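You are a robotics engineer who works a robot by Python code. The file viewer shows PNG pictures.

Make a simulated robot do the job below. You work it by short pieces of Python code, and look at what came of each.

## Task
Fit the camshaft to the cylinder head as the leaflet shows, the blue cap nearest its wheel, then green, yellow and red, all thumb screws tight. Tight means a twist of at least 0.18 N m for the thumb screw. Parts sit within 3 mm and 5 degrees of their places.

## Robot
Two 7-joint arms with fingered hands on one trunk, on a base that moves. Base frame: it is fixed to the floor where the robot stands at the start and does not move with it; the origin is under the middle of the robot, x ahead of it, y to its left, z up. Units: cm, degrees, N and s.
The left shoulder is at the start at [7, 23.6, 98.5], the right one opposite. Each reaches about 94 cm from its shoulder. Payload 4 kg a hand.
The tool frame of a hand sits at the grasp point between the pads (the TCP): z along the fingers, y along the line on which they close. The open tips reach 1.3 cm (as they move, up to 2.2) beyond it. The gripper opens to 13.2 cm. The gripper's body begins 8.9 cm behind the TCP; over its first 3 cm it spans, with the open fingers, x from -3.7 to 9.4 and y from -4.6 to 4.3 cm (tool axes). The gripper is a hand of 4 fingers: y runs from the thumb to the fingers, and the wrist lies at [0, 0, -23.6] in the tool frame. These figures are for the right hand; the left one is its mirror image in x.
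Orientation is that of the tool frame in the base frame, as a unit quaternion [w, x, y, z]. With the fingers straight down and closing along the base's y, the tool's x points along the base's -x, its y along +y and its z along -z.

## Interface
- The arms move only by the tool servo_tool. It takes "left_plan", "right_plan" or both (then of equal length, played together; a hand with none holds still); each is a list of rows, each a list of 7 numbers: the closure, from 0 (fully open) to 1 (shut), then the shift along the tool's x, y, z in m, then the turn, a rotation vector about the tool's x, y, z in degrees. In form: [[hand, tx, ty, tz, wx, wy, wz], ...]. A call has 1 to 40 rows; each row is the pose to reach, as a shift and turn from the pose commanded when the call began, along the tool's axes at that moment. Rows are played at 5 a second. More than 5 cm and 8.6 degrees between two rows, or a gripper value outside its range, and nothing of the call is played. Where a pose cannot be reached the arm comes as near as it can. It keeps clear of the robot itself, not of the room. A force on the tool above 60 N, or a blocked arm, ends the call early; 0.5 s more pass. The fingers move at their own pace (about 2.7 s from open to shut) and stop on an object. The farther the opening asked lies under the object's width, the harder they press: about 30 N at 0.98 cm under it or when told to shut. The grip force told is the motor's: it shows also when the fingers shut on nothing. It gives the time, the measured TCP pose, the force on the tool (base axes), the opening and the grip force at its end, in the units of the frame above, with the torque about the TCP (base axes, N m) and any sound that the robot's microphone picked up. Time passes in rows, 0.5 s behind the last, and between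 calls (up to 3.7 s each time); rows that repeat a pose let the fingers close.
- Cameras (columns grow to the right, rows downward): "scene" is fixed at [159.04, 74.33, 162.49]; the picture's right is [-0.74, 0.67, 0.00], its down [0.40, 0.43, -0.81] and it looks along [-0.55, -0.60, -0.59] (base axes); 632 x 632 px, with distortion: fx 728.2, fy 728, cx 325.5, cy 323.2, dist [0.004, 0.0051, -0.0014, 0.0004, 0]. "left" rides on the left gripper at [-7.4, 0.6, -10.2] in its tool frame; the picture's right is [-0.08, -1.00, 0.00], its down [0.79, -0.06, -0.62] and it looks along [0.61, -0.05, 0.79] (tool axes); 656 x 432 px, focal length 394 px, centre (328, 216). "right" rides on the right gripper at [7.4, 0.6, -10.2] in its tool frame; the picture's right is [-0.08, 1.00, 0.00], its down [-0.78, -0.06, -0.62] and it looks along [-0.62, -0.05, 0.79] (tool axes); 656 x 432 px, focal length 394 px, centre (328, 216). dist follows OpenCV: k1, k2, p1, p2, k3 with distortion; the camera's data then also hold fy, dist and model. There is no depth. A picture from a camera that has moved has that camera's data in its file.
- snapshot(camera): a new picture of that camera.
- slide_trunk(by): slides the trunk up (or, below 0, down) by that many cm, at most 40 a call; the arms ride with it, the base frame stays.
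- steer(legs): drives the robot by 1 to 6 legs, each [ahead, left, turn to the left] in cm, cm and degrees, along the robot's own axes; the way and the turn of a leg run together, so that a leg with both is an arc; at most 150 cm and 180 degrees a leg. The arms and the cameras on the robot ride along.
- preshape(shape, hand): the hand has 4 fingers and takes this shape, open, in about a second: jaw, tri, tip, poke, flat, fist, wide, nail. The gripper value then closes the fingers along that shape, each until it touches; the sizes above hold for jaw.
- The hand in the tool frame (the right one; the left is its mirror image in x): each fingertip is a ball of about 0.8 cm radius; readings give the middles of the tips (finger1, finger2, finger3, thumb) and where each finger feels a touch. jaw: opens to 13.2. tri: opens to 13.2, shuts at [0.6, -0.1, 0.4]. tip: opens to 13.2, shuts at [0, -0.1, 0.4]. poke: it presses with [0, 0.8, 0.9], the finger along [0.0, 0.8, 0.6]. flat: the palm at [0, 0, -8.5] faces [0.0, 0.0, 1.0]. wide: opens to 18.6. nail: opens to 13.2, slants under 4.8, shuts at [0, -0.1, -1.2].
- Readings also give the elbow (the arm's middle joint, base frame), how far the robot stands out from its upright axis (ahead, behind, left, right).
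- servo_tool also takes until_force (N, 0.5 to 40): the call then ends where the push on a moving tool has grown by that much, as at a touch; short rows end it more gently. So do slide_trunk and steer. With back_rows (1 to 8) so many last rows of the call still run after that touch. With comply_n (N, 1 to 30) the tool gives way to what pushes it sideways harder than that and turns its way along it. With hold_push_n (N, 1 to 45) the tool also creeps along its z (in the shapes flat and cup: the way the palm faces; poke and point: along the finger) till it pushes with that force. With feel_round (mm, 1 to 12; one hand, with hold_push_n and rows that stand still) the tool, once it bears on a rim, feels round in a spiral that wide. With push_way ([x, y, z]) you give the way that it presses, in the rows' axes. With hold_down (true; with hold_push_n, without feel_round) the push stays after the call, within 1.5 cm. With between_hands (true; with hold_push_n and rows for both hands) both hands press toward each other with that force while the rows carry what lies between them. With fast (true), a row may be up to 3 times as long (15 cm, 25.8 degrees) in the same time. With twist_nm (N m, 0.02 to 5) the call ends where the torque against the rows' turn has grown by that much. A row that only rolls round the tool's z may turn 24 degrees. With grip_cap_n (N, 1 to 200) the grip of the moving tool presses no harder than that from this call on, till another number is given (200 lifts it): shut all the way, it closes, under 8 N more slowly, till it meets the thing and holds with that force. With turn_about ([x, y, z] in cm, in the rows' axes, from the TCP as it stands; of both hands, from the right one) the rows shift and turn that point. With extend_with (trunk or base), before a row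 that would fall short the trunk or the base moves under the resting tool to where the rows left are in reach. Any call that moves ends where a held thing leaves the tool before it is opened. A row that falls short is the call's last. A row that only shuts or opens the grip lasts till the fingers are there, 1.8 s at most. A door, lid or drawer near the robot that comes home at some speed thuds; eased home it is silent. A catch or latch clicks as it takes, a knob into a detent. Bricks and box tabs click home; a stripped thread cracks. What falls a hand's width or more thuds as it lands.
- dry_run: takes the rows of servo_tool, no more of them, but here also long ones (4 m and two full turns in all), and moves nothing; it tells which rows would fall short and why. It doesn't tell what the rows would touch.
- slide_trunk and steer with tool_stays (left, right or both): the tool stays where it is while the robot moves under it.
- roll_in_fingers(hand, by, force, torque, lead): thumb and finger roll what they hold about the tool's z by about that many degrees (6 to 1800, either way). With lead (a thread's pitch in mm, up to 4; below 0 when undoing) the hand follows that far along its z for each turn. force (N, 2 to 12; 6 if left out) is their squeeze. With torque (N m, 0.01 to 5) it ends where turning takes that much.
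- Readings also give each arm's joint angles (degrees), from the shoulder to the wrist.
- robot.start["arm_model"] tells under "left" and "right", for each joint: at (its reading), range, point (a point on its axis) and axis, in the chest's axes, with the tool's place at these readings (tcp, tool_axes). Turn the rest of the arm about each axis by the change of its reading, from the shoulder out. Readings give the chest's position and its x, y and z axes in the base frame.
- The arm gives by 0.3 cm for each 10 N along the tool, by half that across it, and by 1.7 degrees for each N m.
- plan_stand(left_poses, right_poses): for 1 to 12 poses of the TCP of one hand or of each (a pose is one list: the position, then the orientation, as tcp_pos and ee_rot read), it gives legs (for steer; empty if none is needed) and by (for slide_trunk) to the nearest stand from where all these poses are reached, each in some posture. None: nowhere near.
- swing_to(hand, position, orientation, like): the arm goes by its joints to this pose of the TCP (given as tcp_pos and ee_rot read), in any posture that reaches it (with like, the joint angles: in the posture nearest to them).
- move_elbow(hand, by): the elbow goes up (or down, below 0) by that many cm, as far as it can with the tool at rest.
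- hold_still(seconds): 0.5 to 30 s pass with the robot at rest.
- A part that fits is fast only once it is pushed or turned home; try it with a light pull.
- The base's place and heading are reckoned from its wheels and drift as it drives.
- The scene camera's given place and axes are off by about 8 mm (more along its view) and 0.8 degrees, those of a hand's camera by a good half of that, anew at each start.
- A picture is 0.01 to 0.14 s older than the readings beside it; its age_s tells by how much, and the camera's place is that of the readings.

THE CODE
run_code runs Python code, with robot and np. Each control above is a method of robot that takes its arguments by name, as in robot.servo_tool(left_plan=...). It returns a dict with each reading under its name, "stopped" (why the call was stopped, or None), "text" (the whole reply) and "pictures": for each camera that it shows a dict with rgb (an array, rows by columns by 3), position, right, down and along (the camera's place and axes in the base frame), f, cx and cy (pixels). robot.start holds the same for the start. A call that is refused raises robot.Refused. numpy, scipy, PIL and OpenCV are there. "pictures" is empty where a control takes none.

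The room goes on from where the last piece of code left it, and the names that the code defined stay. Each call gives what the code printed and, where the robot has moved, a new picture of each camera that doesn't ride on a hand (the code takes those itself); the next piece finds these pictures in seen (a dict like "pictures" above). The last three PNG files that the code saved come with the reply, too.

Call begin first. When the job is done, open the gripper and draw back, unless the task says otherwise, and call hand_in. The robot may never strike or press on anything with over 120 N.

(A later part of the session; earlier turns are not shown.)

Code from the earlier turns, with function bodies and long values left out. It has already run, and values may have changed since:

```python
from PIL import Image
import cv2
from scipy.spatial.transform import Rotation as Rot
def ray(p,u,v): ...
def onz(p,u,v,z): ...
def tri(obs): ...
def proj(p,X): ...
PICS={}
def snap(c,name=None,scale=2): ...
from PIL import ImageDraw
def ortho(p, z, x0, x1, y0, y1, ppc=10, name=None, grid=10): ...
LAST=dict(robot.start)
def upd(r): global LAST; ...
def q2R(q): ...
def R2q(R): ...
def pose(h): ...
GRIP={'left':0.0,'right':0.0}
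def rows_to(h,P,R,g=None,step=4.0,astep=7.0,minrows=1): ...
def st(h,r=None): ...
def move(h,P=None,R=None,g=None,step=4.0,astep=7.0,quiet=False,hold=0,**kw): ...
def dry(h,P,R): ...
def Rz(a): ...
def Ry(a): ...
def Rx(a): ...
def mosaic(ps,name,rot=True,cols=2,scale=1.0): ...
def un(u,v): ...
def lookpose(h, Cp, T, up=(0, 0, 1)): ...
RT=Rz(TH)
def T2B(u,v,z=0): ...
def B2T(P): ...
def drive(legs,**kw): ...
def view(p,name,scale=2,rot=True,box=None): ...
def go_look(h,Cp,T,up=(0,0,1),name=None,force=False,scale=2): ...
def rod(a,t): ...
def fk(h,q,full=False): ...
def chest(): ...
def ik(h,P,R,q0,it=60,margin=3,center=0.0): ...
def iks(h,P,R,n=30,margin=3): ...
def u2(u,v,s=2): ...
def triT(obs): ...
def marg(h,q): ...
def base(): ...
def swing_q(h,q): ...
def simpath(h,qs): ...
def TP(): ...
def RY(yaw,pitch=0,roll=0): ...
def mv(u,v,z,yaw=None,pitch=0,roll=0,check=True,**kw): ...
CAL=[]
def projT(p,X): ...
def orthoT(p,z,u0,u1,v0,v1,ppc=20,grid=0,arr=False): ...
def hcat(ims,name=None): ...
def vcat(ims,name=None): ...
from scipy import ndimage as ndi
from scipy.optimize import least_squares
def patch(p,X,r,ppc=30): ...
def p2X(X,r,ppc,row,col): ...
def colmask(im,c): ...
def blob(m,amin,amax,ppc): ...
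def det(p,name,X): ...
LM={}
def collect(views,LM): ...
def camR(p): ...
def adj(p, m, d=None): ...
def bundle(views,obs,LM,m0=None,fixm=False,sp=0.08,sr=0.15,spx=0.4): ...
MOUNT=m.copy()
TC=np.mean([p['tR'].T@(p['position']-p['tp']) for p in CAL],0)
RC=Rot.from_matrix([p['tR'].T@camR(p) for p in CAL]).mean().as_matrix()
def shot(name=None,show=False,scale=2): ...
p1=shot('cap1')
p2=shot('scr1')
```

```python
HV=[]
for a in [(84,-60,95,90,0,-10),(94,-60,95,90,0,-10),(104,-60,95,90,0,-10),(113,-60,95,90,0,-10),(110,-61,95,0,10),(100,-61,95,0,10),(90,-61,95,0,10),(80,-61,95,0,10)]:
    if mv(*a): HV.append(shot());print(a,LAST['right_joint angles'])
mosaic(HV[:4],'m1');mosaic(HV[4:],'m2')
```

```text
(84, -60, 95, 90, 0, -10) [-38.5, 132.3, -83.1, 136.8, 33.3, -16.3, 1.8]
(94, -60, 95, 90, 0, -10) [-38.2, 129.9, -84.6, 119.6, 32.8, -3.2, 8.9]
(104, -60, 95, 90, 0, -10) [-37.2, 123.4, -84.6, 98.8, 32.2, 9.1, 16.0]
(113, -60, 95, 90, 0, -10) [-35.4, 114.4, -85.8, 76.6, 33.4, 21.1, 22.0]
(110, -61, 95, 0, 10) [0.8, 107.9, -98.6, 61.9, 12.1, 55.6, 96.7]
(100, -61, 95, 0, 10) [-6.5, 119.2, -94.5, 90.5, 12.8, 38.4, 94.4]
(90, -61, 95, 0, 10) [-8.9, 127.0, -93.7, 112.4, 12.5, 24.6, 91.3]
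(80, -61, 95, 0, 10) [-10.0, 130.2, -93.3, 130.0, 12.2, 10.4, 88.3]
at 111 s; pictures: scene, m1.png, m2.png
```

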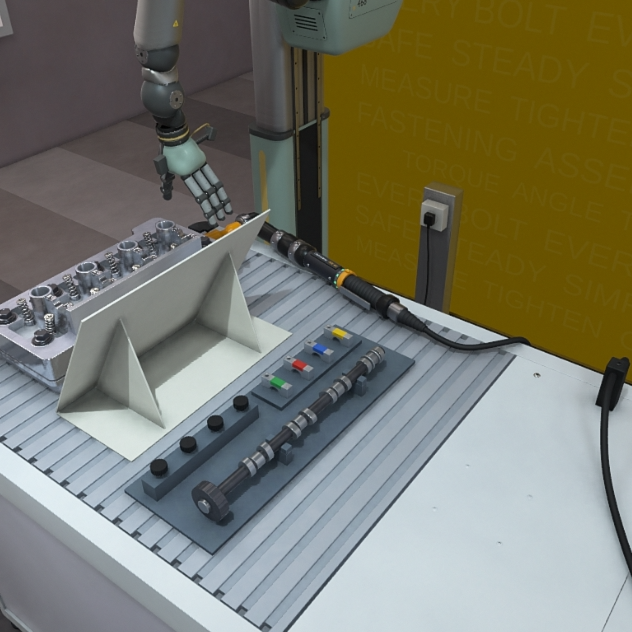

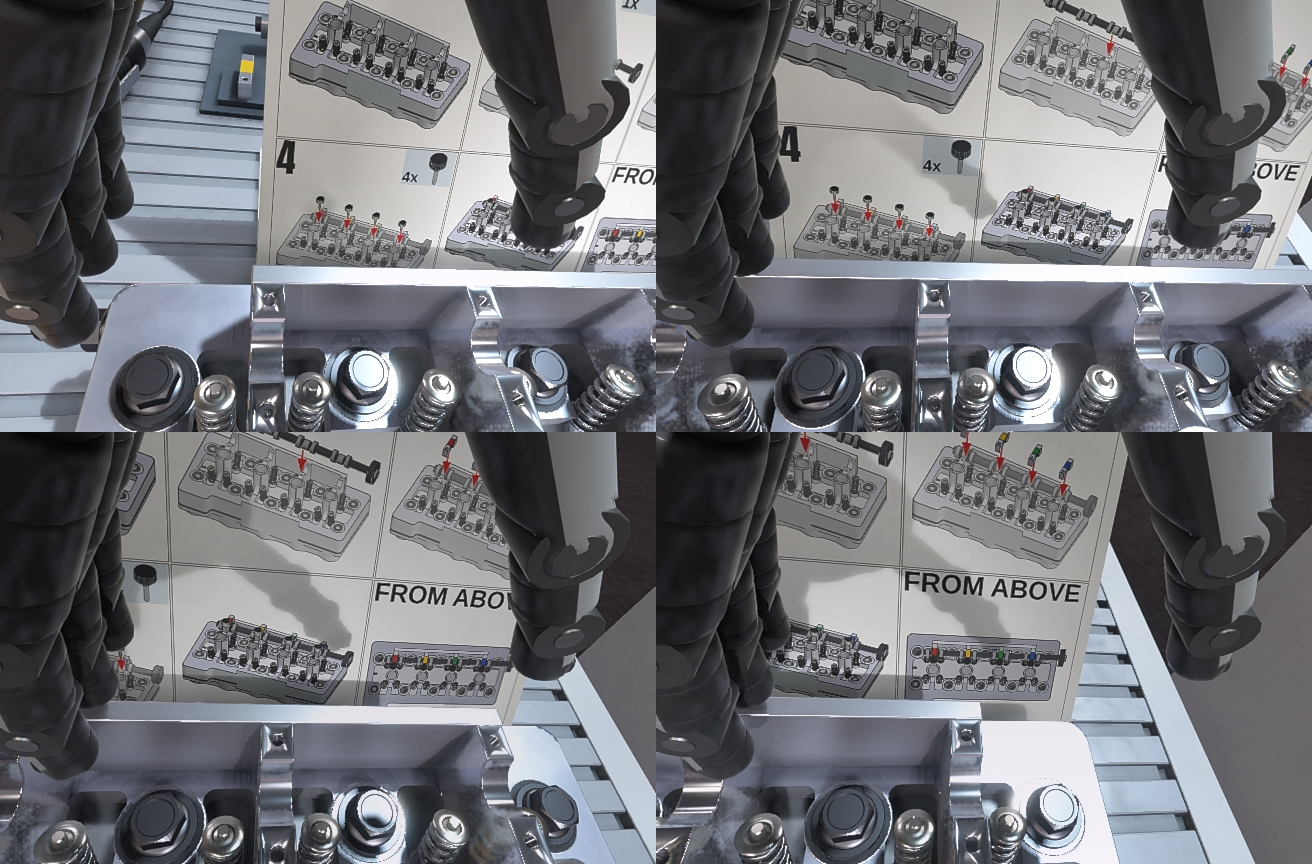

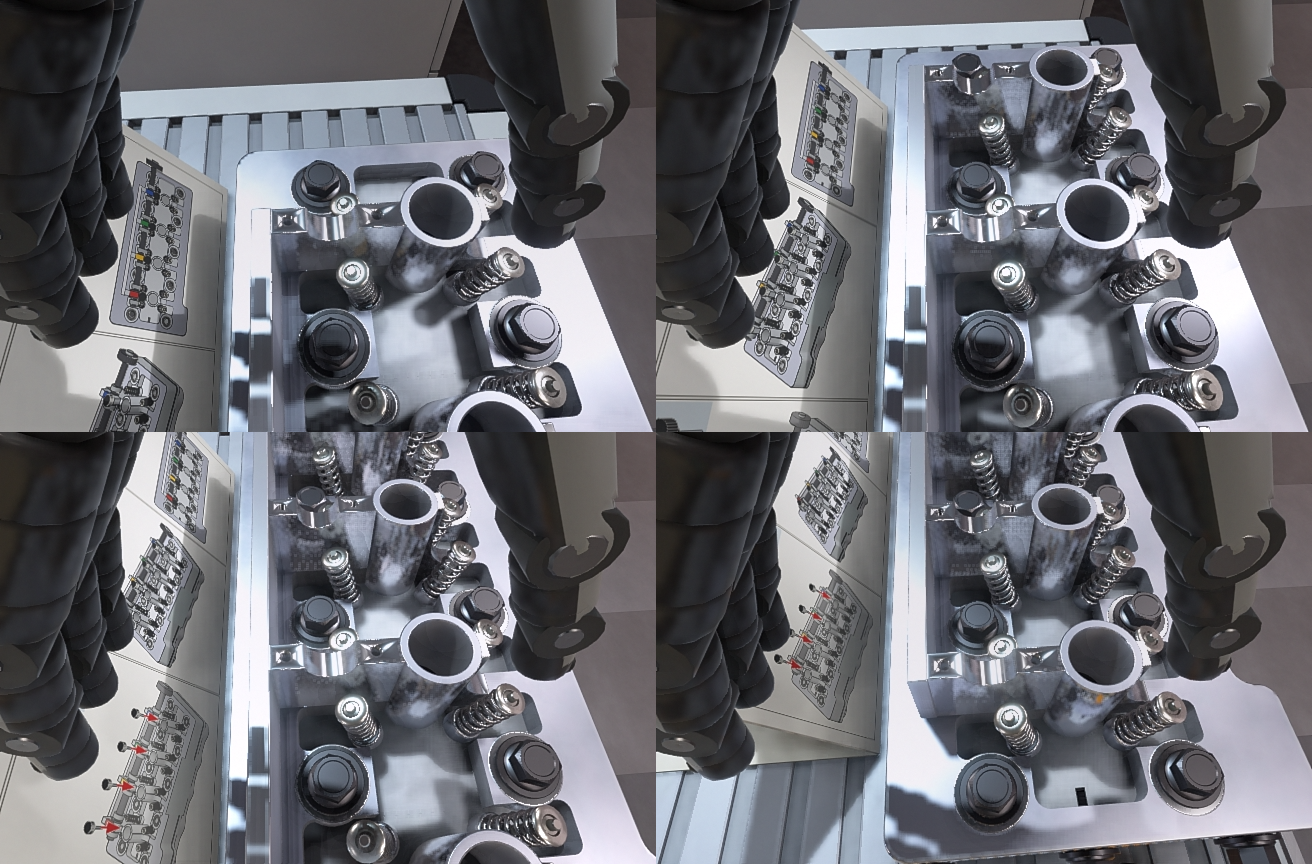

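```python
z=88.9
r1=hcat([orthoT(HV[i],z,u-2.5,u+2.5,-69,-56,40,grid=1) for i,u in ((3,114.3),(4,114.3))])
r2=hcat([orthoT(HV[i],z,u-2.5,u+2.5,-69,-56,40,grid=1) for i,u in ((2,104),(5,104))])
r3=hcat([orthoT(HV[i],z,u-2.5,u+2.5,-69,-56,40,grid=1) for i,u in ((1,93.6),(6,93.6))])
r4=hcat([orthoT(HV[i],z,u-2.5,u+2.5,-69,-56,40,grid=1) for i,u in ((0,83.2),(7,83.2))])
vcat([r1,r2,r3,r4],'o');
view(HV[7],'z1',6,box=(240,170,460,290))
view(HV[1],'z2',6,box=(200,260,360,432))
```

```text
at 111 s; pictures: o.png, z1.png, z2.png
```

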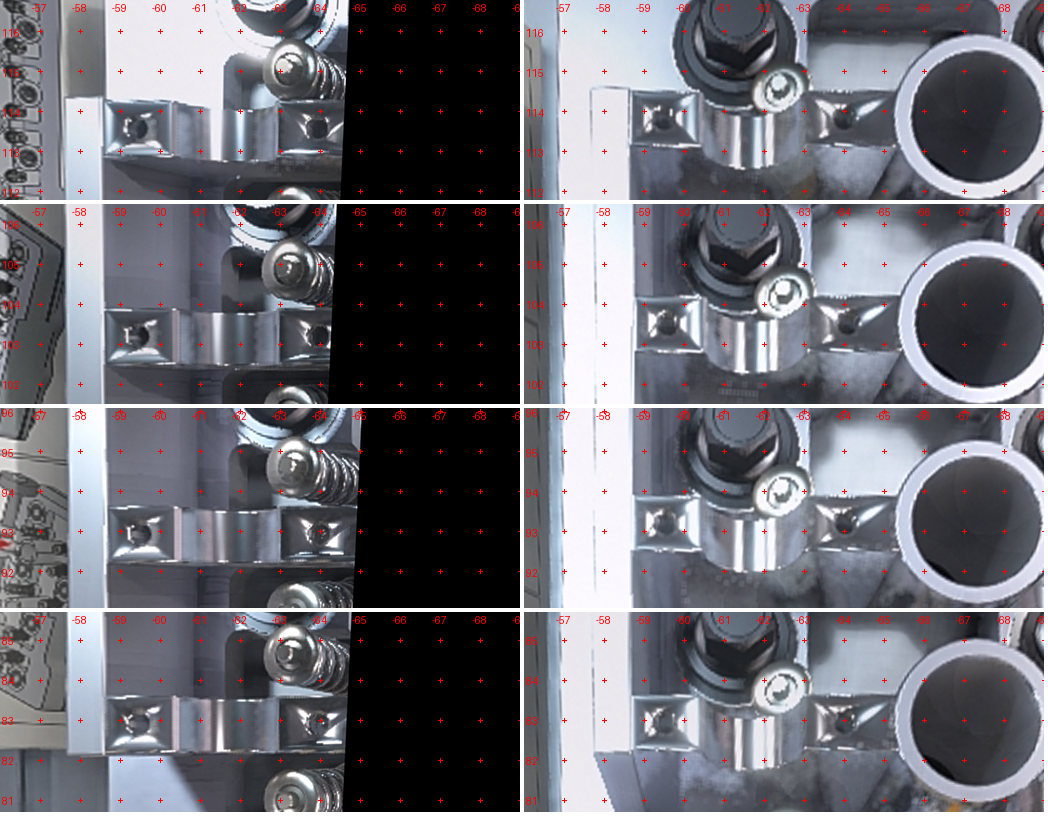

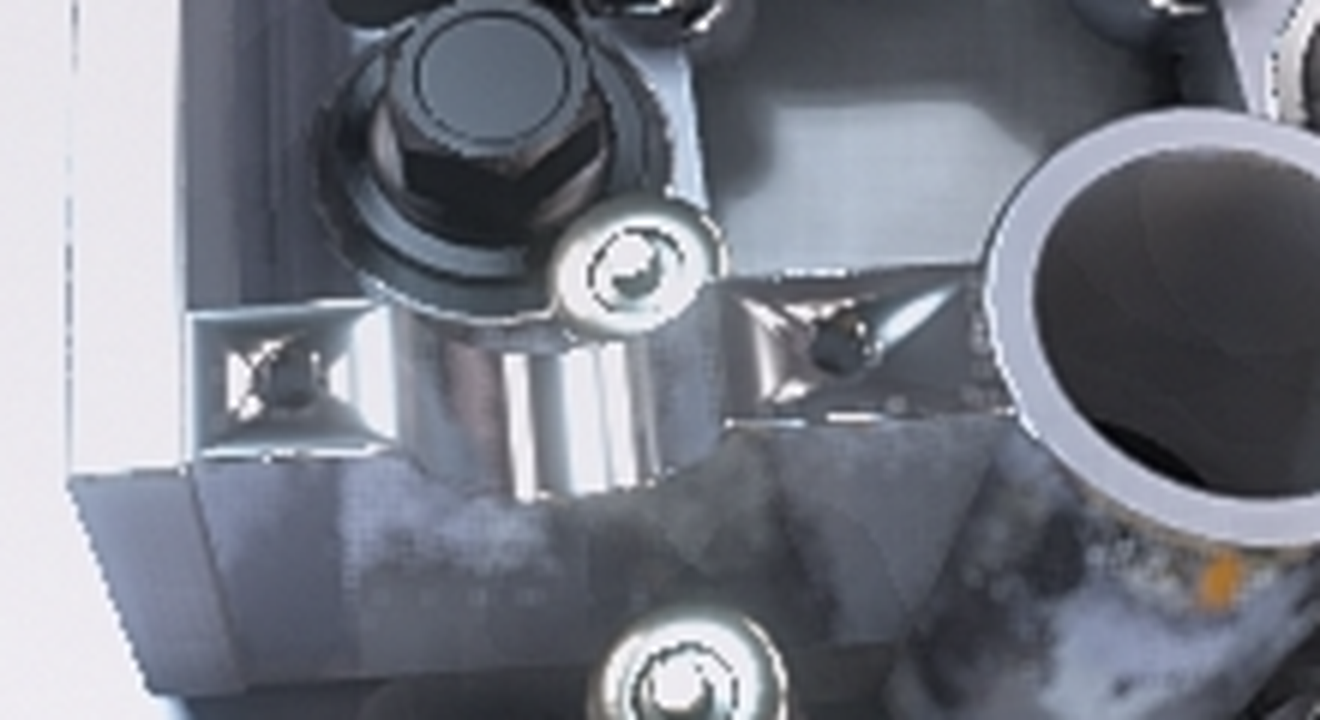

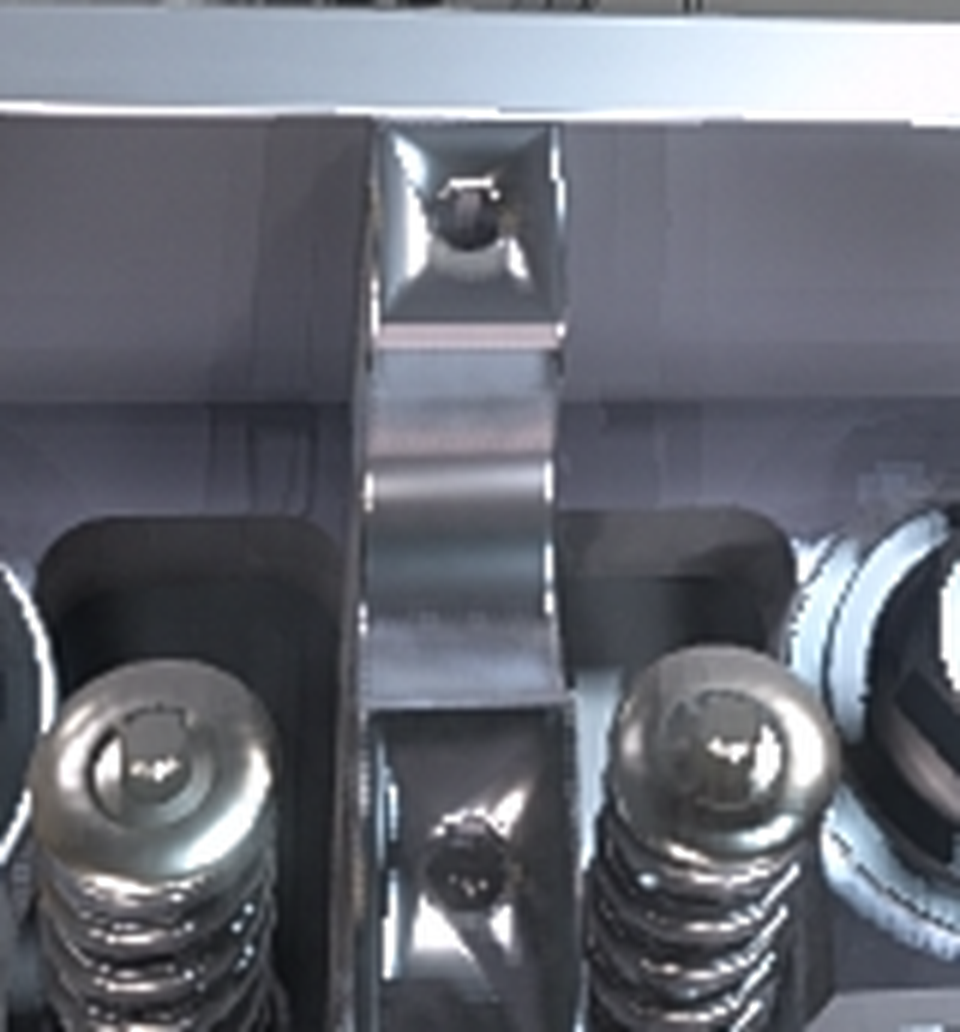

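```python
def sample(p,X):
    uv=projT(p,X).astype(np.float32);sh=uv.shape[:-1];uv=uv.reshape(-1,sh[-1],2)
    g=p['rgb'].astype(np.float32).mean(-1)
    o=cv2.remap(g,uv[...,0],uv[...,1],cv2.INTER_LINEAR,borderValue=float('nan'))
    return o.reshape(sh)
def circ(p,X,r,sign=1,search=0.8,minc=25,n=72,minfrac=0.45):
    # find circle of radius r at height X[2]; sign=+1: brighter outside
    X=np.array(X,float);a=np.linspace(0,2*np.pi,n,endpoint=False);dirs=np.stack([np.cos(a),np.sin(a),0*a],-1)
    if search>0.15:
        g=np.arange(-search,search+1e-6,0.05);G=np.array([[x,y,0] for x in g for y in g])
        s=sign*(sample(p,X+G[:,None]+dirs*(r+0.1))-sample(p,X+G[:,None]+dirs*(r-0.1)))
        s=np.nan_to_num(np.clip(s,-60,60)).mean(1);X=X+G[s.argmax()]
    for it in range(2):
        rr=np.arange(r-0.2,r+0.2,0.01);S=sample(p,X+dirs[:,None]*rr[None,:,None])
        dS=sign*ndi.gaussian_filter1d(S,3,axis=1,order=1);ok=~np.isnan(dS).any(1)
        dS=np.nan_to_num(dS);k=dS.argmax(1);ok&=(dS.max(1)*8>minc)&(k>2)&(k<len(rr)-3)
        if ok.mean()<minfrac:return None
        pts=(X+dirs*rr[k][:,None])[ok,:2]
        s=least_squares(lambda c:np.linalg.norm(pts-c[:2],axis=1)-c[2],[X[0],X[1],r],loss='cauchy',f_scale=0.02)
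        X[:2]=s.x[:2]
    return X,s.x[2],(np.abs(s.fun)<0.04).sum()/n
HV2=[]
for a in [(84,-64,96,90,10),(99,-64,96,90,10),(112,-64,96,90,10),(105,-64,97,45,10),(92,-64,97,-45,10),(105,-64,97,-45,10)]:
    if mv(*a): HV2.append(shot());print(a,LAST['right_joint angles'])
HALL=HV[4:]+HV2
US=[83.0,93.25,103.5,113.75]
obs=[]
for i,p in enumerate(HALL):
    for k,u in enumerate(US):
        X=np.array([u,-67.3,88.9]);uv=projT(p,X)
        if not(0<uv[0]<656 and 0<uv[1]<432):continue
        c=circ(p,X,1.62)
        if c and c[2]>0.6: obs.append((i,'t%d'%k,projT(p,c[0])));print(i,k,c)
HL={'t%d'%k:np.array([u,-67.3,88.9]) for k,u in enumerate(US)}
m_,D,HX=bundle(HALL,obs,HL,m0=MOUNT,fixm=True,sp=0.05,sr=0.08);print(D,HX)
```

```text
(84, -64, 96, 90, 10) [-25.0, 133.9, -85.2, 131.5, 11.8, 1.9, 4.4]
(99, -64, 96, 90, 10) [-24.2, 126.0, -86.5, 103.1, 12.3, 21.7, 7.2]
(112, -64, 96, 90, 10) [-21.3, 112.3, -87.4, 70.3, 11.8, 41.1, 9.3]
(105, -64, 97, 45, 10) [-6.8, 118.6, -92.9, 82.9, 3.3, 42.6, 45.7]
(92, -64, 97, -45, 10) [26.6, 134.2, -109.9, 110.3, -7.0, 27.6, 119.3]
(105, -64, 97, -45, 10) [29.4, 122.1, -109.9, 81.2, -9.0, 45.1, 119.6]
0 3 (array([113.88, -67.33,  88.9 ]), np.float64(1.6467411645783734), np.float64(1.0))
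1 2 (array([103.55, -67.41,  88.9 ]), np.float64(1.6400789727158631), np.float64(1.0))
1 3 (array([114.02, -67.37,  88.9 ]), np.float64(1.6230135907925205), np.float64(0.9861111111111112))
2 1 (array([ 93.26, -67.32,  88.9 ]), np.float64(1.6314787658024166), np.float64(1.0))
2 2 (array([103.63, -67.3 ,  88.9 ]), np.float64(1.6113837357781942), np.float64(0.9722222222222222))
3 0 (array([ 82.98, -67.3 ,  88.9 ]), np.float64(1.6347003432115497), np.float64(0.9861111111111112))
3 1 (array([ 93.44, -67.27,  88.9 ]), np.float64(1.622871698502688), np.float64(0.9583333333333334))
4 1 (array([ 93.42, -67.12,  88.9 ]), np.float64(1.6334455535641812), np.float64(1.0))
5 1 (array([ 92.92, -67.1 ,  88.9 ]), np.float64(1.629776324880006), np.float64(0.8194444444444444))
5 2 (array([103.45, -67.06,  88.9 ]), np.float64(1.6456098091626172), np.float64(0.9166666666666666))
5 3 (array([113.96, -67.02,  88.9 ]), np.float64(1.6404271117915405), np.float64(0.625))
6 2 (array([103.1 , -67.15,  88.9 ]), np.float64(1.6287996320724327), np.float64(0.9861111111111112))
6 3 (array([113.59, -67.1 ,  88.9 ]), np.float64(1.6475150800647234), np.float64(0.9166666666666666))
7 2 (array([103.31, -67.19,  88.9 ]), np.float64(1.6420586305356466), np.float64(1.0))
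7 3 (array([113.75, -67.17,  88.9 ]), np.float64(1.628750616036059), np.float64(1.0))
8 0 (array([ 82.9 , -67.44,  88.9 ]), np.float64(1.628254962677977), np.float64(0.9722222222222222))
8 1 (array([ 93.36, -67.45,  88.9 ]), np.float64(1.638914747193697), np.float64(1.0))
8 2 (array([103.86, -67.46,  88.9 ]), np.float64(1.6403763000299592), np.float64(0.9861111111111112))
9 1 (array([ 93.  , -67.47,  88.9 ]), np.float64(1.6357383133978867), np.float64(0.625))
9 2 (array([103.46, -67.45,  88.9 ]), np.float64(1.6376504482811172), np.float64(1.0))
9 3 (array([113.95, -67.43,  88.9 ]), np.float64(1.6390390552501708), np.float64(1.0))
rms px 0.1451998810997104 mount [ 0.09 -0.21 -0.04  0.04 -0.15 -0.11] +- [0.3 0.3 0.3 0.4 0.4 0.4]
[[-0.05 -0.02 -0.02 -0.    0.01 -0.01]
 [ 0.01  0.04  0.01  0.01 -0.02  0.01]
 [ 0.05 -0.01  0.09 -0.01 -0.06 -0.  ]
 [ 0.06 -0.04  0.08 -0.02 -0.06 -0.02]
 [-0.03 -0.03 -0.02 -0.01  0.02 -0.01]
 [ 0.04 -0.05 -0.07 -0.   -0.01 -0.04]
 [ 0.02  0.01 -0.01  0.   -0.   -0.03]
 [ 0.07  0.02  0.03  0.01 -0.03  0.03]
 [-0.11  0.02 -0.05  0.01  0.05  0.02]
 [-0.08  0.05 -0.02  0.02  0.03 -0.01]] {'t0': array([ 82.9 , -67.25,  89.25]), 't1': array([ 93.12, -67.21,  89.35]), 't2': array([103.33, -67.2 ,  89.36]), 't3': array([113.56, -67.16,  89.35])}
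at 123 s; pictures: scene
```

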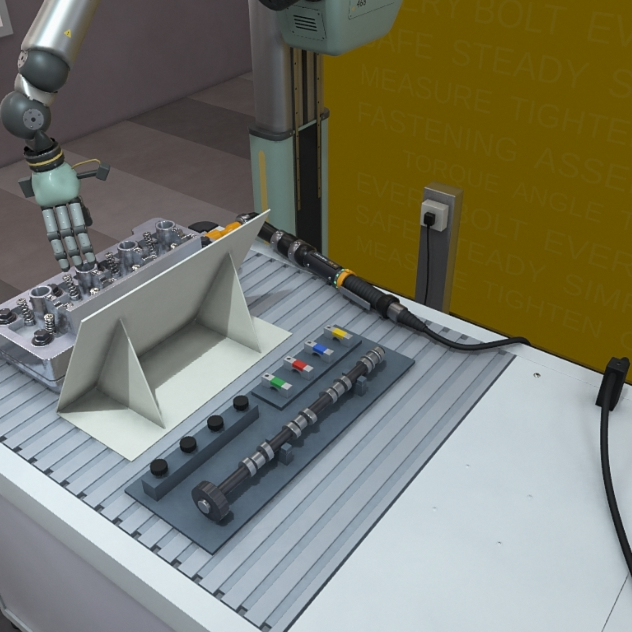

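```python
def fixp(p):
    p=dict(p);U_,_,Vt=np.linalg.svd(p.get('R0',camR(p))@RC.T);p['tR']=U_@Vt;p['tp']=p.get('pos0',p['position'])-p['tR']@TC;return p
CAL=[fixp(p) for p in CAL]
obsT=collect(CAL,LM);obsH=obs
allv=CAL+HALL;allo=[o[:3] for o in obsT if not o[1].startswith('c_')]+[(o[0]+len(CAL),o[1],o[2]) for o in obsH]
m,D,X=bundle(allv,allo,{**LM,**HX},m0=MOUNT,sp=0.04,sr=0.05,spx=0.3)
print(D.std(0))
for n in X:print(n,X[n])
MOUNT=m.copy();XALL=X
HADJ=[adj(p,MOUNT,d) for p,d in zip(HALL,D[len(CAL):])];CADJ=[adj(p,MOUNT,d) for p,d in zip(CAL,D)]
```

```text
rms px 0.10934535010049551 mount [ 0.17 -0.2   0.03  0.08 -0.31 -0.05] +- [0.04 0.04 0.15 0.06 0.08 0.08]
[0.05 0.03 0.04 0.01 0.02 0.02]
h_green [ 98.3  -27.34  78.87]
h_red [ 92.29 -27.21  78.89]
h_blue [ 86.3  -27.08  78.91]
h_yellow [ 80.32 -26.93  78.94]
s_0 [107.35 -25.29  80.74]
s_1 [113.37 -25.41  80.72]
s_2 [119.41 -25.55  80.66]
s_3 [125.32 -25.58  80.75]
t0 [ 82.86 -67.26  89.17]
t1 [ 93.1  -67.23  89.28]
t2 [103.33 -67.22  89.31]
t3 [113.56 -67.19  89.32]
at 123 s; pictures: none, as the robot has not moved
```

```python
z=89.2
rows=[]
for u,ids in ((113.56,(0,6,7,9)),(103.33,(1,5,7,9)),(93.1,(2,4,5,8)),(82.86,(3,4,8))):
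    rows.append(hcat([orthoT(HADJ[i],z,u-1.5,u+1.5,-66,-58,48,grid=1) for i in ids]))
vcat(rows,'o');
```

```text
at 123 s; pictures: o.png
```

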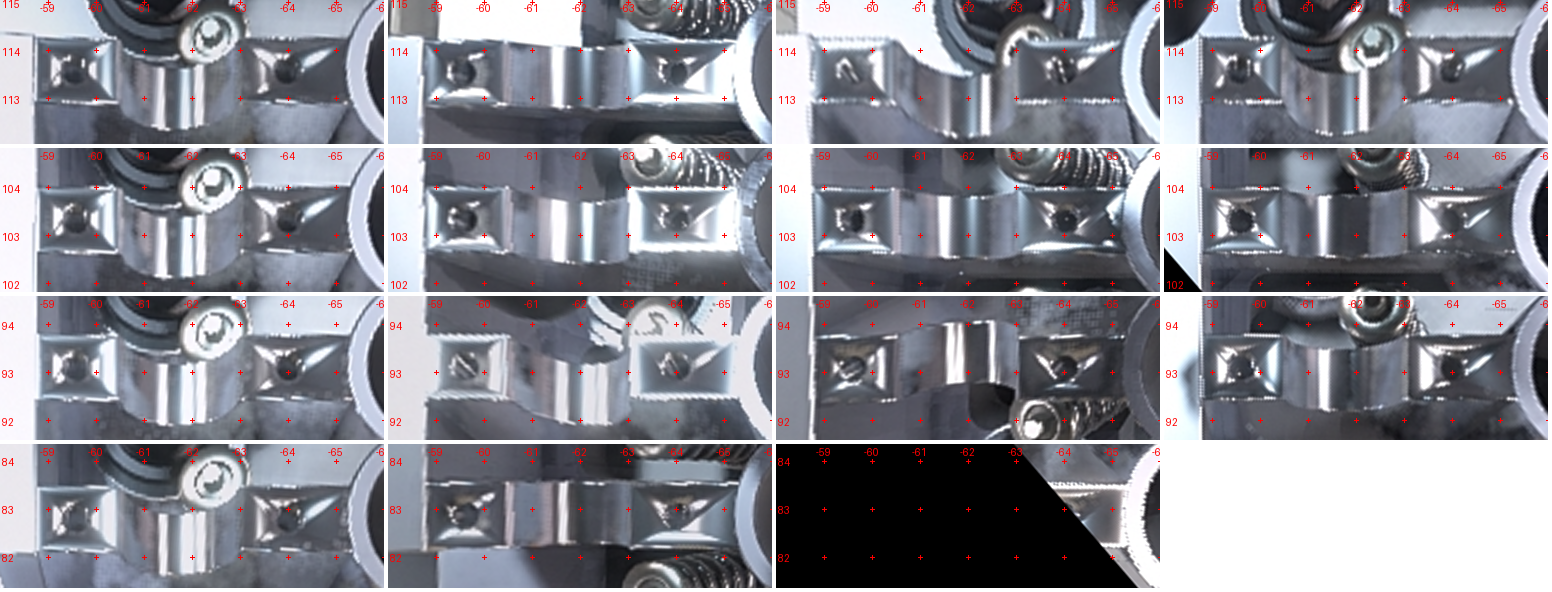

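```python
def planeview(p,O,e1,e2,a0,a1,b0,b1,ppc=30,grid=1):
    # columns: a along e1 ; rows: b along e2 (up)
    a=a0+(np.arange(int(round((a1-a0)*ppc)))+0.5)/ppc;b=b1-(np.arange(int(round((b1-b0)*ppc)))+0.5)/ppc
    Bb,Aa=np.meshgrid(b,a,indexing='ij')
    uv=projT(p,np.array(O)+Aa[...,None]*np.array(e1)+Bb[...,None]*np.array(e2)).astype(np.float32)
    im=Image.fromarray(cv2.remap(p['rgb'],uv[...,0],uv[...,1],cv2.INTER_CUBIC));d=ImageDraw.Draw(im)
    if grid:
        for x in np.arange(np.ceil(a0/grid)*grid,a1,grid):
            d.text(((x-a0)*ppc-6,1),'%g'%x,fill=(255,0,0))
            for y in np.arange(np.ceil(b0/grid)*grid,b1,grid):
                cx,cy=(x-a0)*ppc,(b1-y)*ppc;d.line([(cx-2,cy),(cx+2,cy)],fill=(255,0,0));d.line([(cx,cy-2),(cx,cy+2)],fill=(255,0,0))
        for y in np.arange(np.ceil(b0/grid)*grid,b1,grid):d.text((1,(b1-y)*ppc-5),'%g'%y,fill=(255,255,0))
    return im
def axisview(p,O,e1,a0,a1,w=3,ppc=30):
    e1=np.array(e1,float);e1/=np.linalg.norm(e1);d=B2T(p['position'])-O;n=np.cross(d,e1);n/=np.linalg.norm(n)
    if n@np.array([0,1,0.])<0:n=-n
    print('n',n)
    return planeview(p,O,e1,n,a0,a1,-w,w,ppc)
e1=np.array([1,-0.021,0]);O=np.array([0,-15.15+0.021*100,78.5])
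vcat([axisview(CADJ[i],O,e1,78,128) for i in (1,2,4,5,9)],'o');
```

```text
n [ 0.02  1.   -0.01]
n [0.02 1.   0.1 ]
n [ 0.02  0.93 -0.37]
n [ 0.02  0.96 -0.28]
n [0.02 0.95 0.32]
at 123 s; pictures: o.png
```

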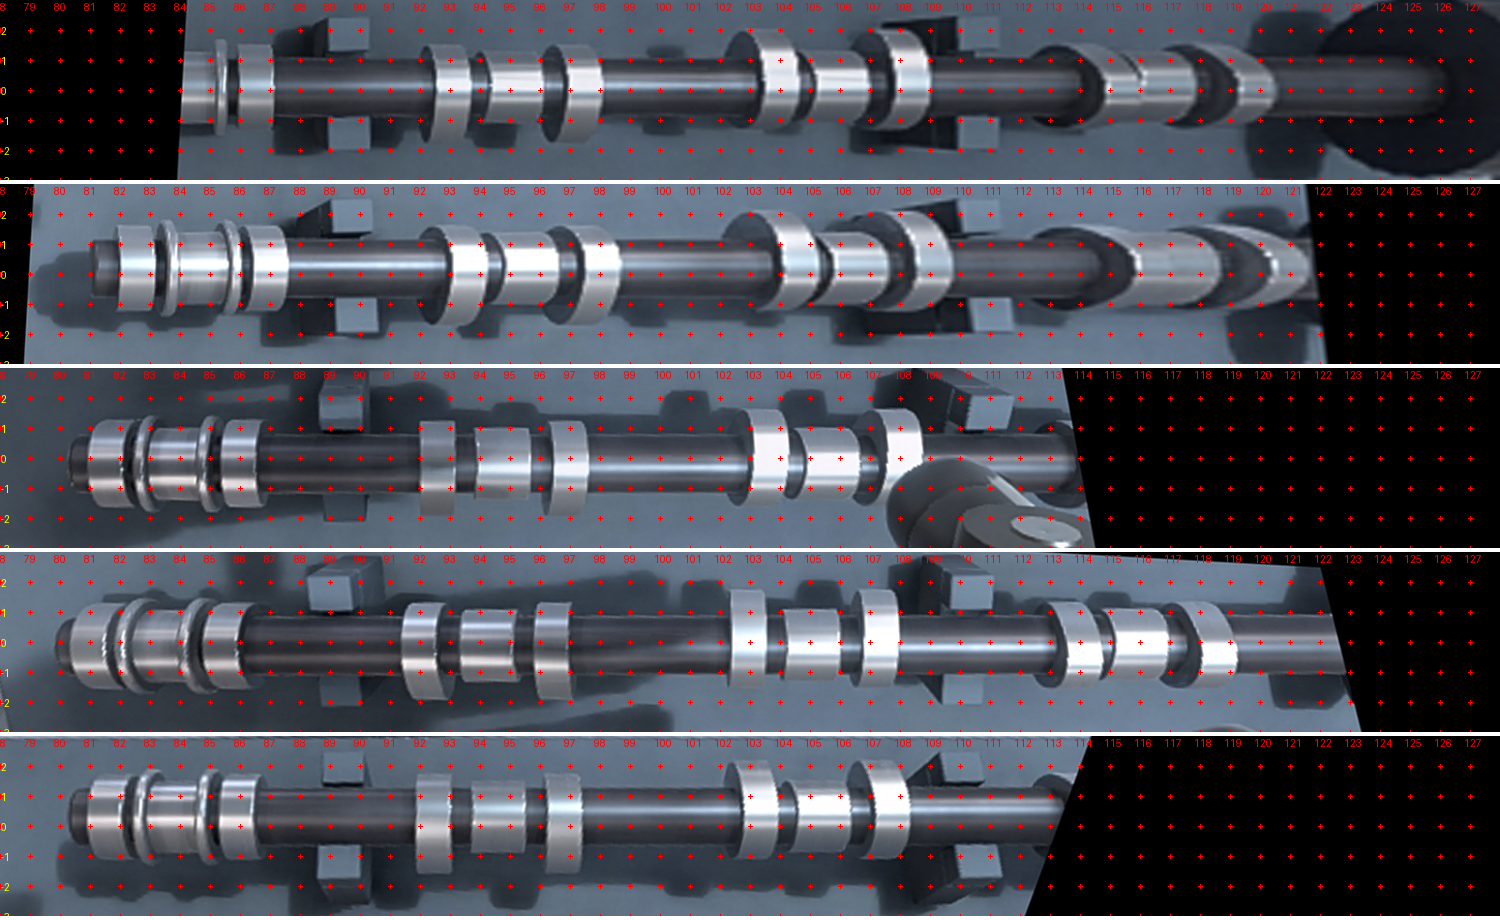

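```python
O=np.array([0,-15.0+0.021*100,79.27])
a=vcat([axisview(CADJ[i],O,e1,79,129) for i in (0,4,5,9)])
b=hcat([axisview(CADJ[i],O,e1,80,88,2.2,60) for i in (2,4,9)])
vcat([a,b],'o');
```

```text
n [ 0.02  1.   -0.  ]
n [ 0.02  0.93 -0.37]
n [ 0.02  0.96 -0.28]
n [0.02 0.94 0.33]
n [0.02 0.99 0.11]
n [ 0.02  0.93 -0.37]
n [0.02 0.94 0.33]
at 123 s; pictures: o.png
```

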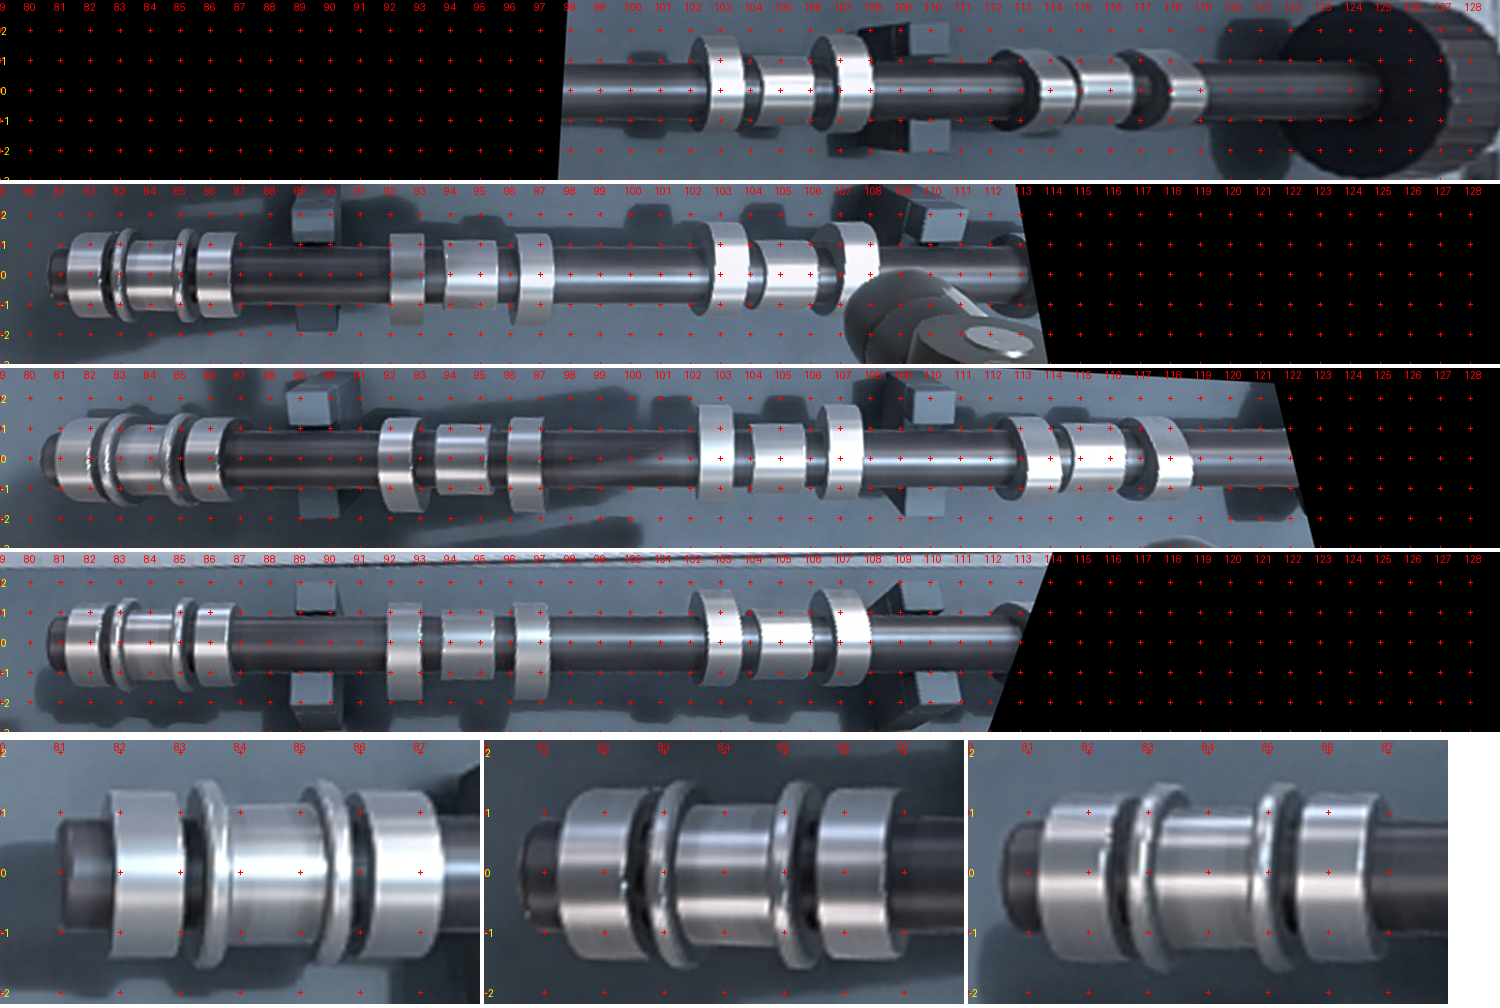

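```python
mv(100,-62,106,0)
def grip(g,n=1,**kw):
    GRIP['right']=g
    r=upd(robot.servo_tool(right_plan=[[g,0,0,0,0,0,0]]*n,**kw));return r
ps=[]
for sh in ('jaw','tri','tip'):
    upd(robot.preshape(shape=sh,hand='right'));GRIP['right']=0
    for g in (0.5,0.7,0.85):
        grip(g,2);print(sh,g,LAST['right_gripper_width'],LAST['right_fingertips'])
        if g>0.6:ps.append(shot())
mosaic(ps,'m1')
print(LAST['text'])
```

```text
jaw 0.5 6.68 [[2.19, 4.22, 0.54], [0.01, 4.1, 0.4], [-2.27, 4.11, 0.53], [0.03, -4.39, 0.23]]
jaw 0.7 3.99 [[2.27, 2.85, 0.51], [0.01, 2.79, 0.49], [-2.33, 2.83, 0.49], [-0.04, -2.87, 0.25]]
jaw 0.85 1.91 [[2.35, 1.68, 0.5], [-0.04, 1.71, 0.49], [-2.25, 1.74, 0.45], [-0.04, -1.73, 0.25]]
tri 0.5 6.53 [[2.34, 4.15, 0.5], [-0.01, 4.11, 0.49], [-2.32, 9.91, -0.99], [0.04, -4.11, 0.43]]
tri 0.7 3.87 [[2.27, 2.89, 0.41], [0.04, 2.79, 0.54], [-2.28, 10.23, -1.22], [0.06, -2.91, 0.38]]
tri 0.85 1.97 [[2.29, 1.69, 0.46], [-0.01, 1.68, 0.47], [-2.36, 10.31, -1.28], [-0.04, -1.83, 0.29]]
tip 0.5 6.66 [[2.34, 10.0, -0.98], [-0.03, 4.14, 0.45], [-2.32, 10.08, -1.09], [-0.01, -4.29, 0.4]]
tip 0.7 4.02 [[2.23, 9.74, -0.83], [-0.04, 2.77, 0.51], [-2.31, 10.14, -1.17], [0.01, -2.9, 0.27]]
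tip 0.85 1.94 [[2.36, 10.23, -1.08], [0.03, 1.68, 0.55], [-2.3, 10.24, -1.06], [0.01, -2.01, 0.39]]
time: 144.6
left_tcp_pos: [9.96, -12.09, 137.02]
left_ee_rot: [0.001, 0.776, -0.631, 0.0]
left_wrist_force: [0.1, 0.1, 0.3]
left_mean force: [0.01, -0.21, 0.18]
left_moment: [0.02, 0.0, 0.02]
left_gripper_width: 13.16
left_grasp_force: 0.0
left_shape: jaw
left_fingertips: [[-2.29, 7.38, 0.48], [0.08, 7.36, 0.5], [2.24, 7.38, 0.51], [0.04, -7.52, 0.32]]
left_joint angles: [156.8, 15.4, -142.5, 85.1, -78.4, 63.9, -135.4]
left_elbow: [6.11, -42.69, 163.58]
right_tcp_pos: [110.44, -40.88, 105.97]
right_ee_rot: [0.001, -0.099, 0.995, 0.001]
right_wrist_force: [0.3, 0.7, -0.3]
right_mean force: [0.04, -0.08, 0.04]
right_moment: [-0.02, 0.01, -0.03]
right_gripper_width: 1.94
right_grasp_force: 0.1
right_shape: tip
right_fingertips: [[2.36, 10.23, -1.08], [0.03, 1.68, 0.55], [-2.3, 10.24, -1.06], [0.01, -2.01, 0.39]]
right_joint angles: [6.0, 139.3, -96.3, 104.9, -2.1, 33.7, 84.5]
right_elbow: [88.0, -44.72, 157.44]
right joints allow a turn about the tool's z of: [110.0, -290.0]
trunk travel left (down, up): [-81.5, 12.5]
robot x, y, heading: [40.9, -58.66, 102.0]
stands out: [61.9, 28.8, 38.7, 76.1]
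chest position: [41.31, -58.43, 133.51]
chest axes: [[-0.2062, 0.9785, -0.0017], [-0.9785, -0.2062, 0.0016], [0.0012, 0.002, 1.0]]
at 145 s; pictures: scene, m1.png
```

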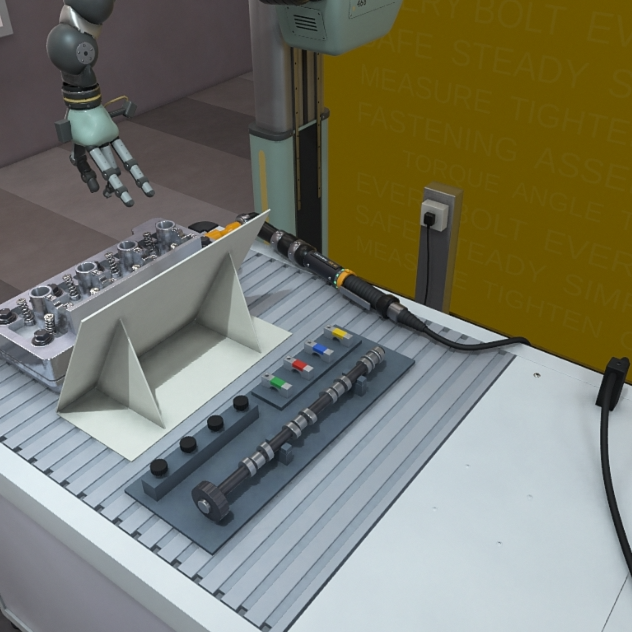

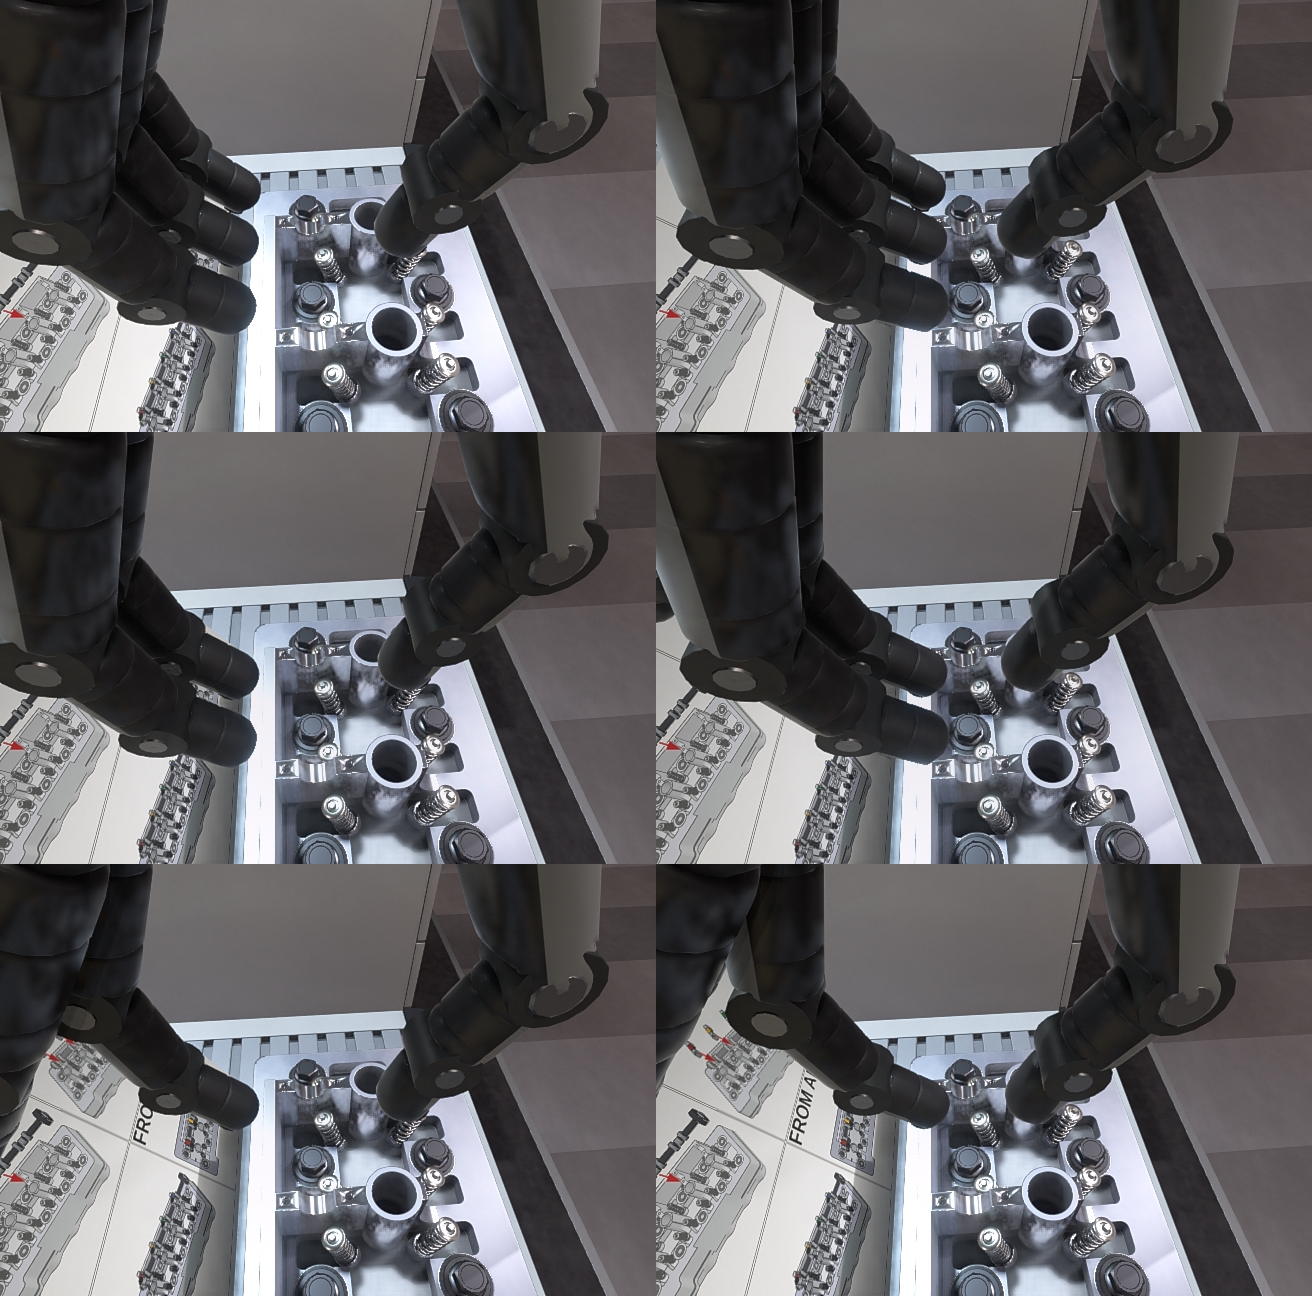

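```python
def toolcam(p):
    R=p['tR'];q=dict(p)
    q['position']=RT@(R.T@(p['position']-p['tp']))
    for k in('right','down','along'):q[k]=RT@(R.T@p[k])
    return q   # projT on this takes tool coordinates
pt=toolcam(ps[5])
a=planeview(pt,[0,0,0],[0,-1,0],[0,0,-1],-8,8,-3,7,45)
b=planeview(pt,[0.8,0,0],[0,-1,0],[0,0,-1],-8,8,-3,7,45)
hcat([a,b],'o');
print(ps[5]['tips'])
```

```text
[[2.36, 10.23, -1.08], [0.03, 1.68, 0.55], [-2.3, 10.24, -1.06], [0.01, -2.01, 0.39]]
at 145 s; pictures: o.png
```

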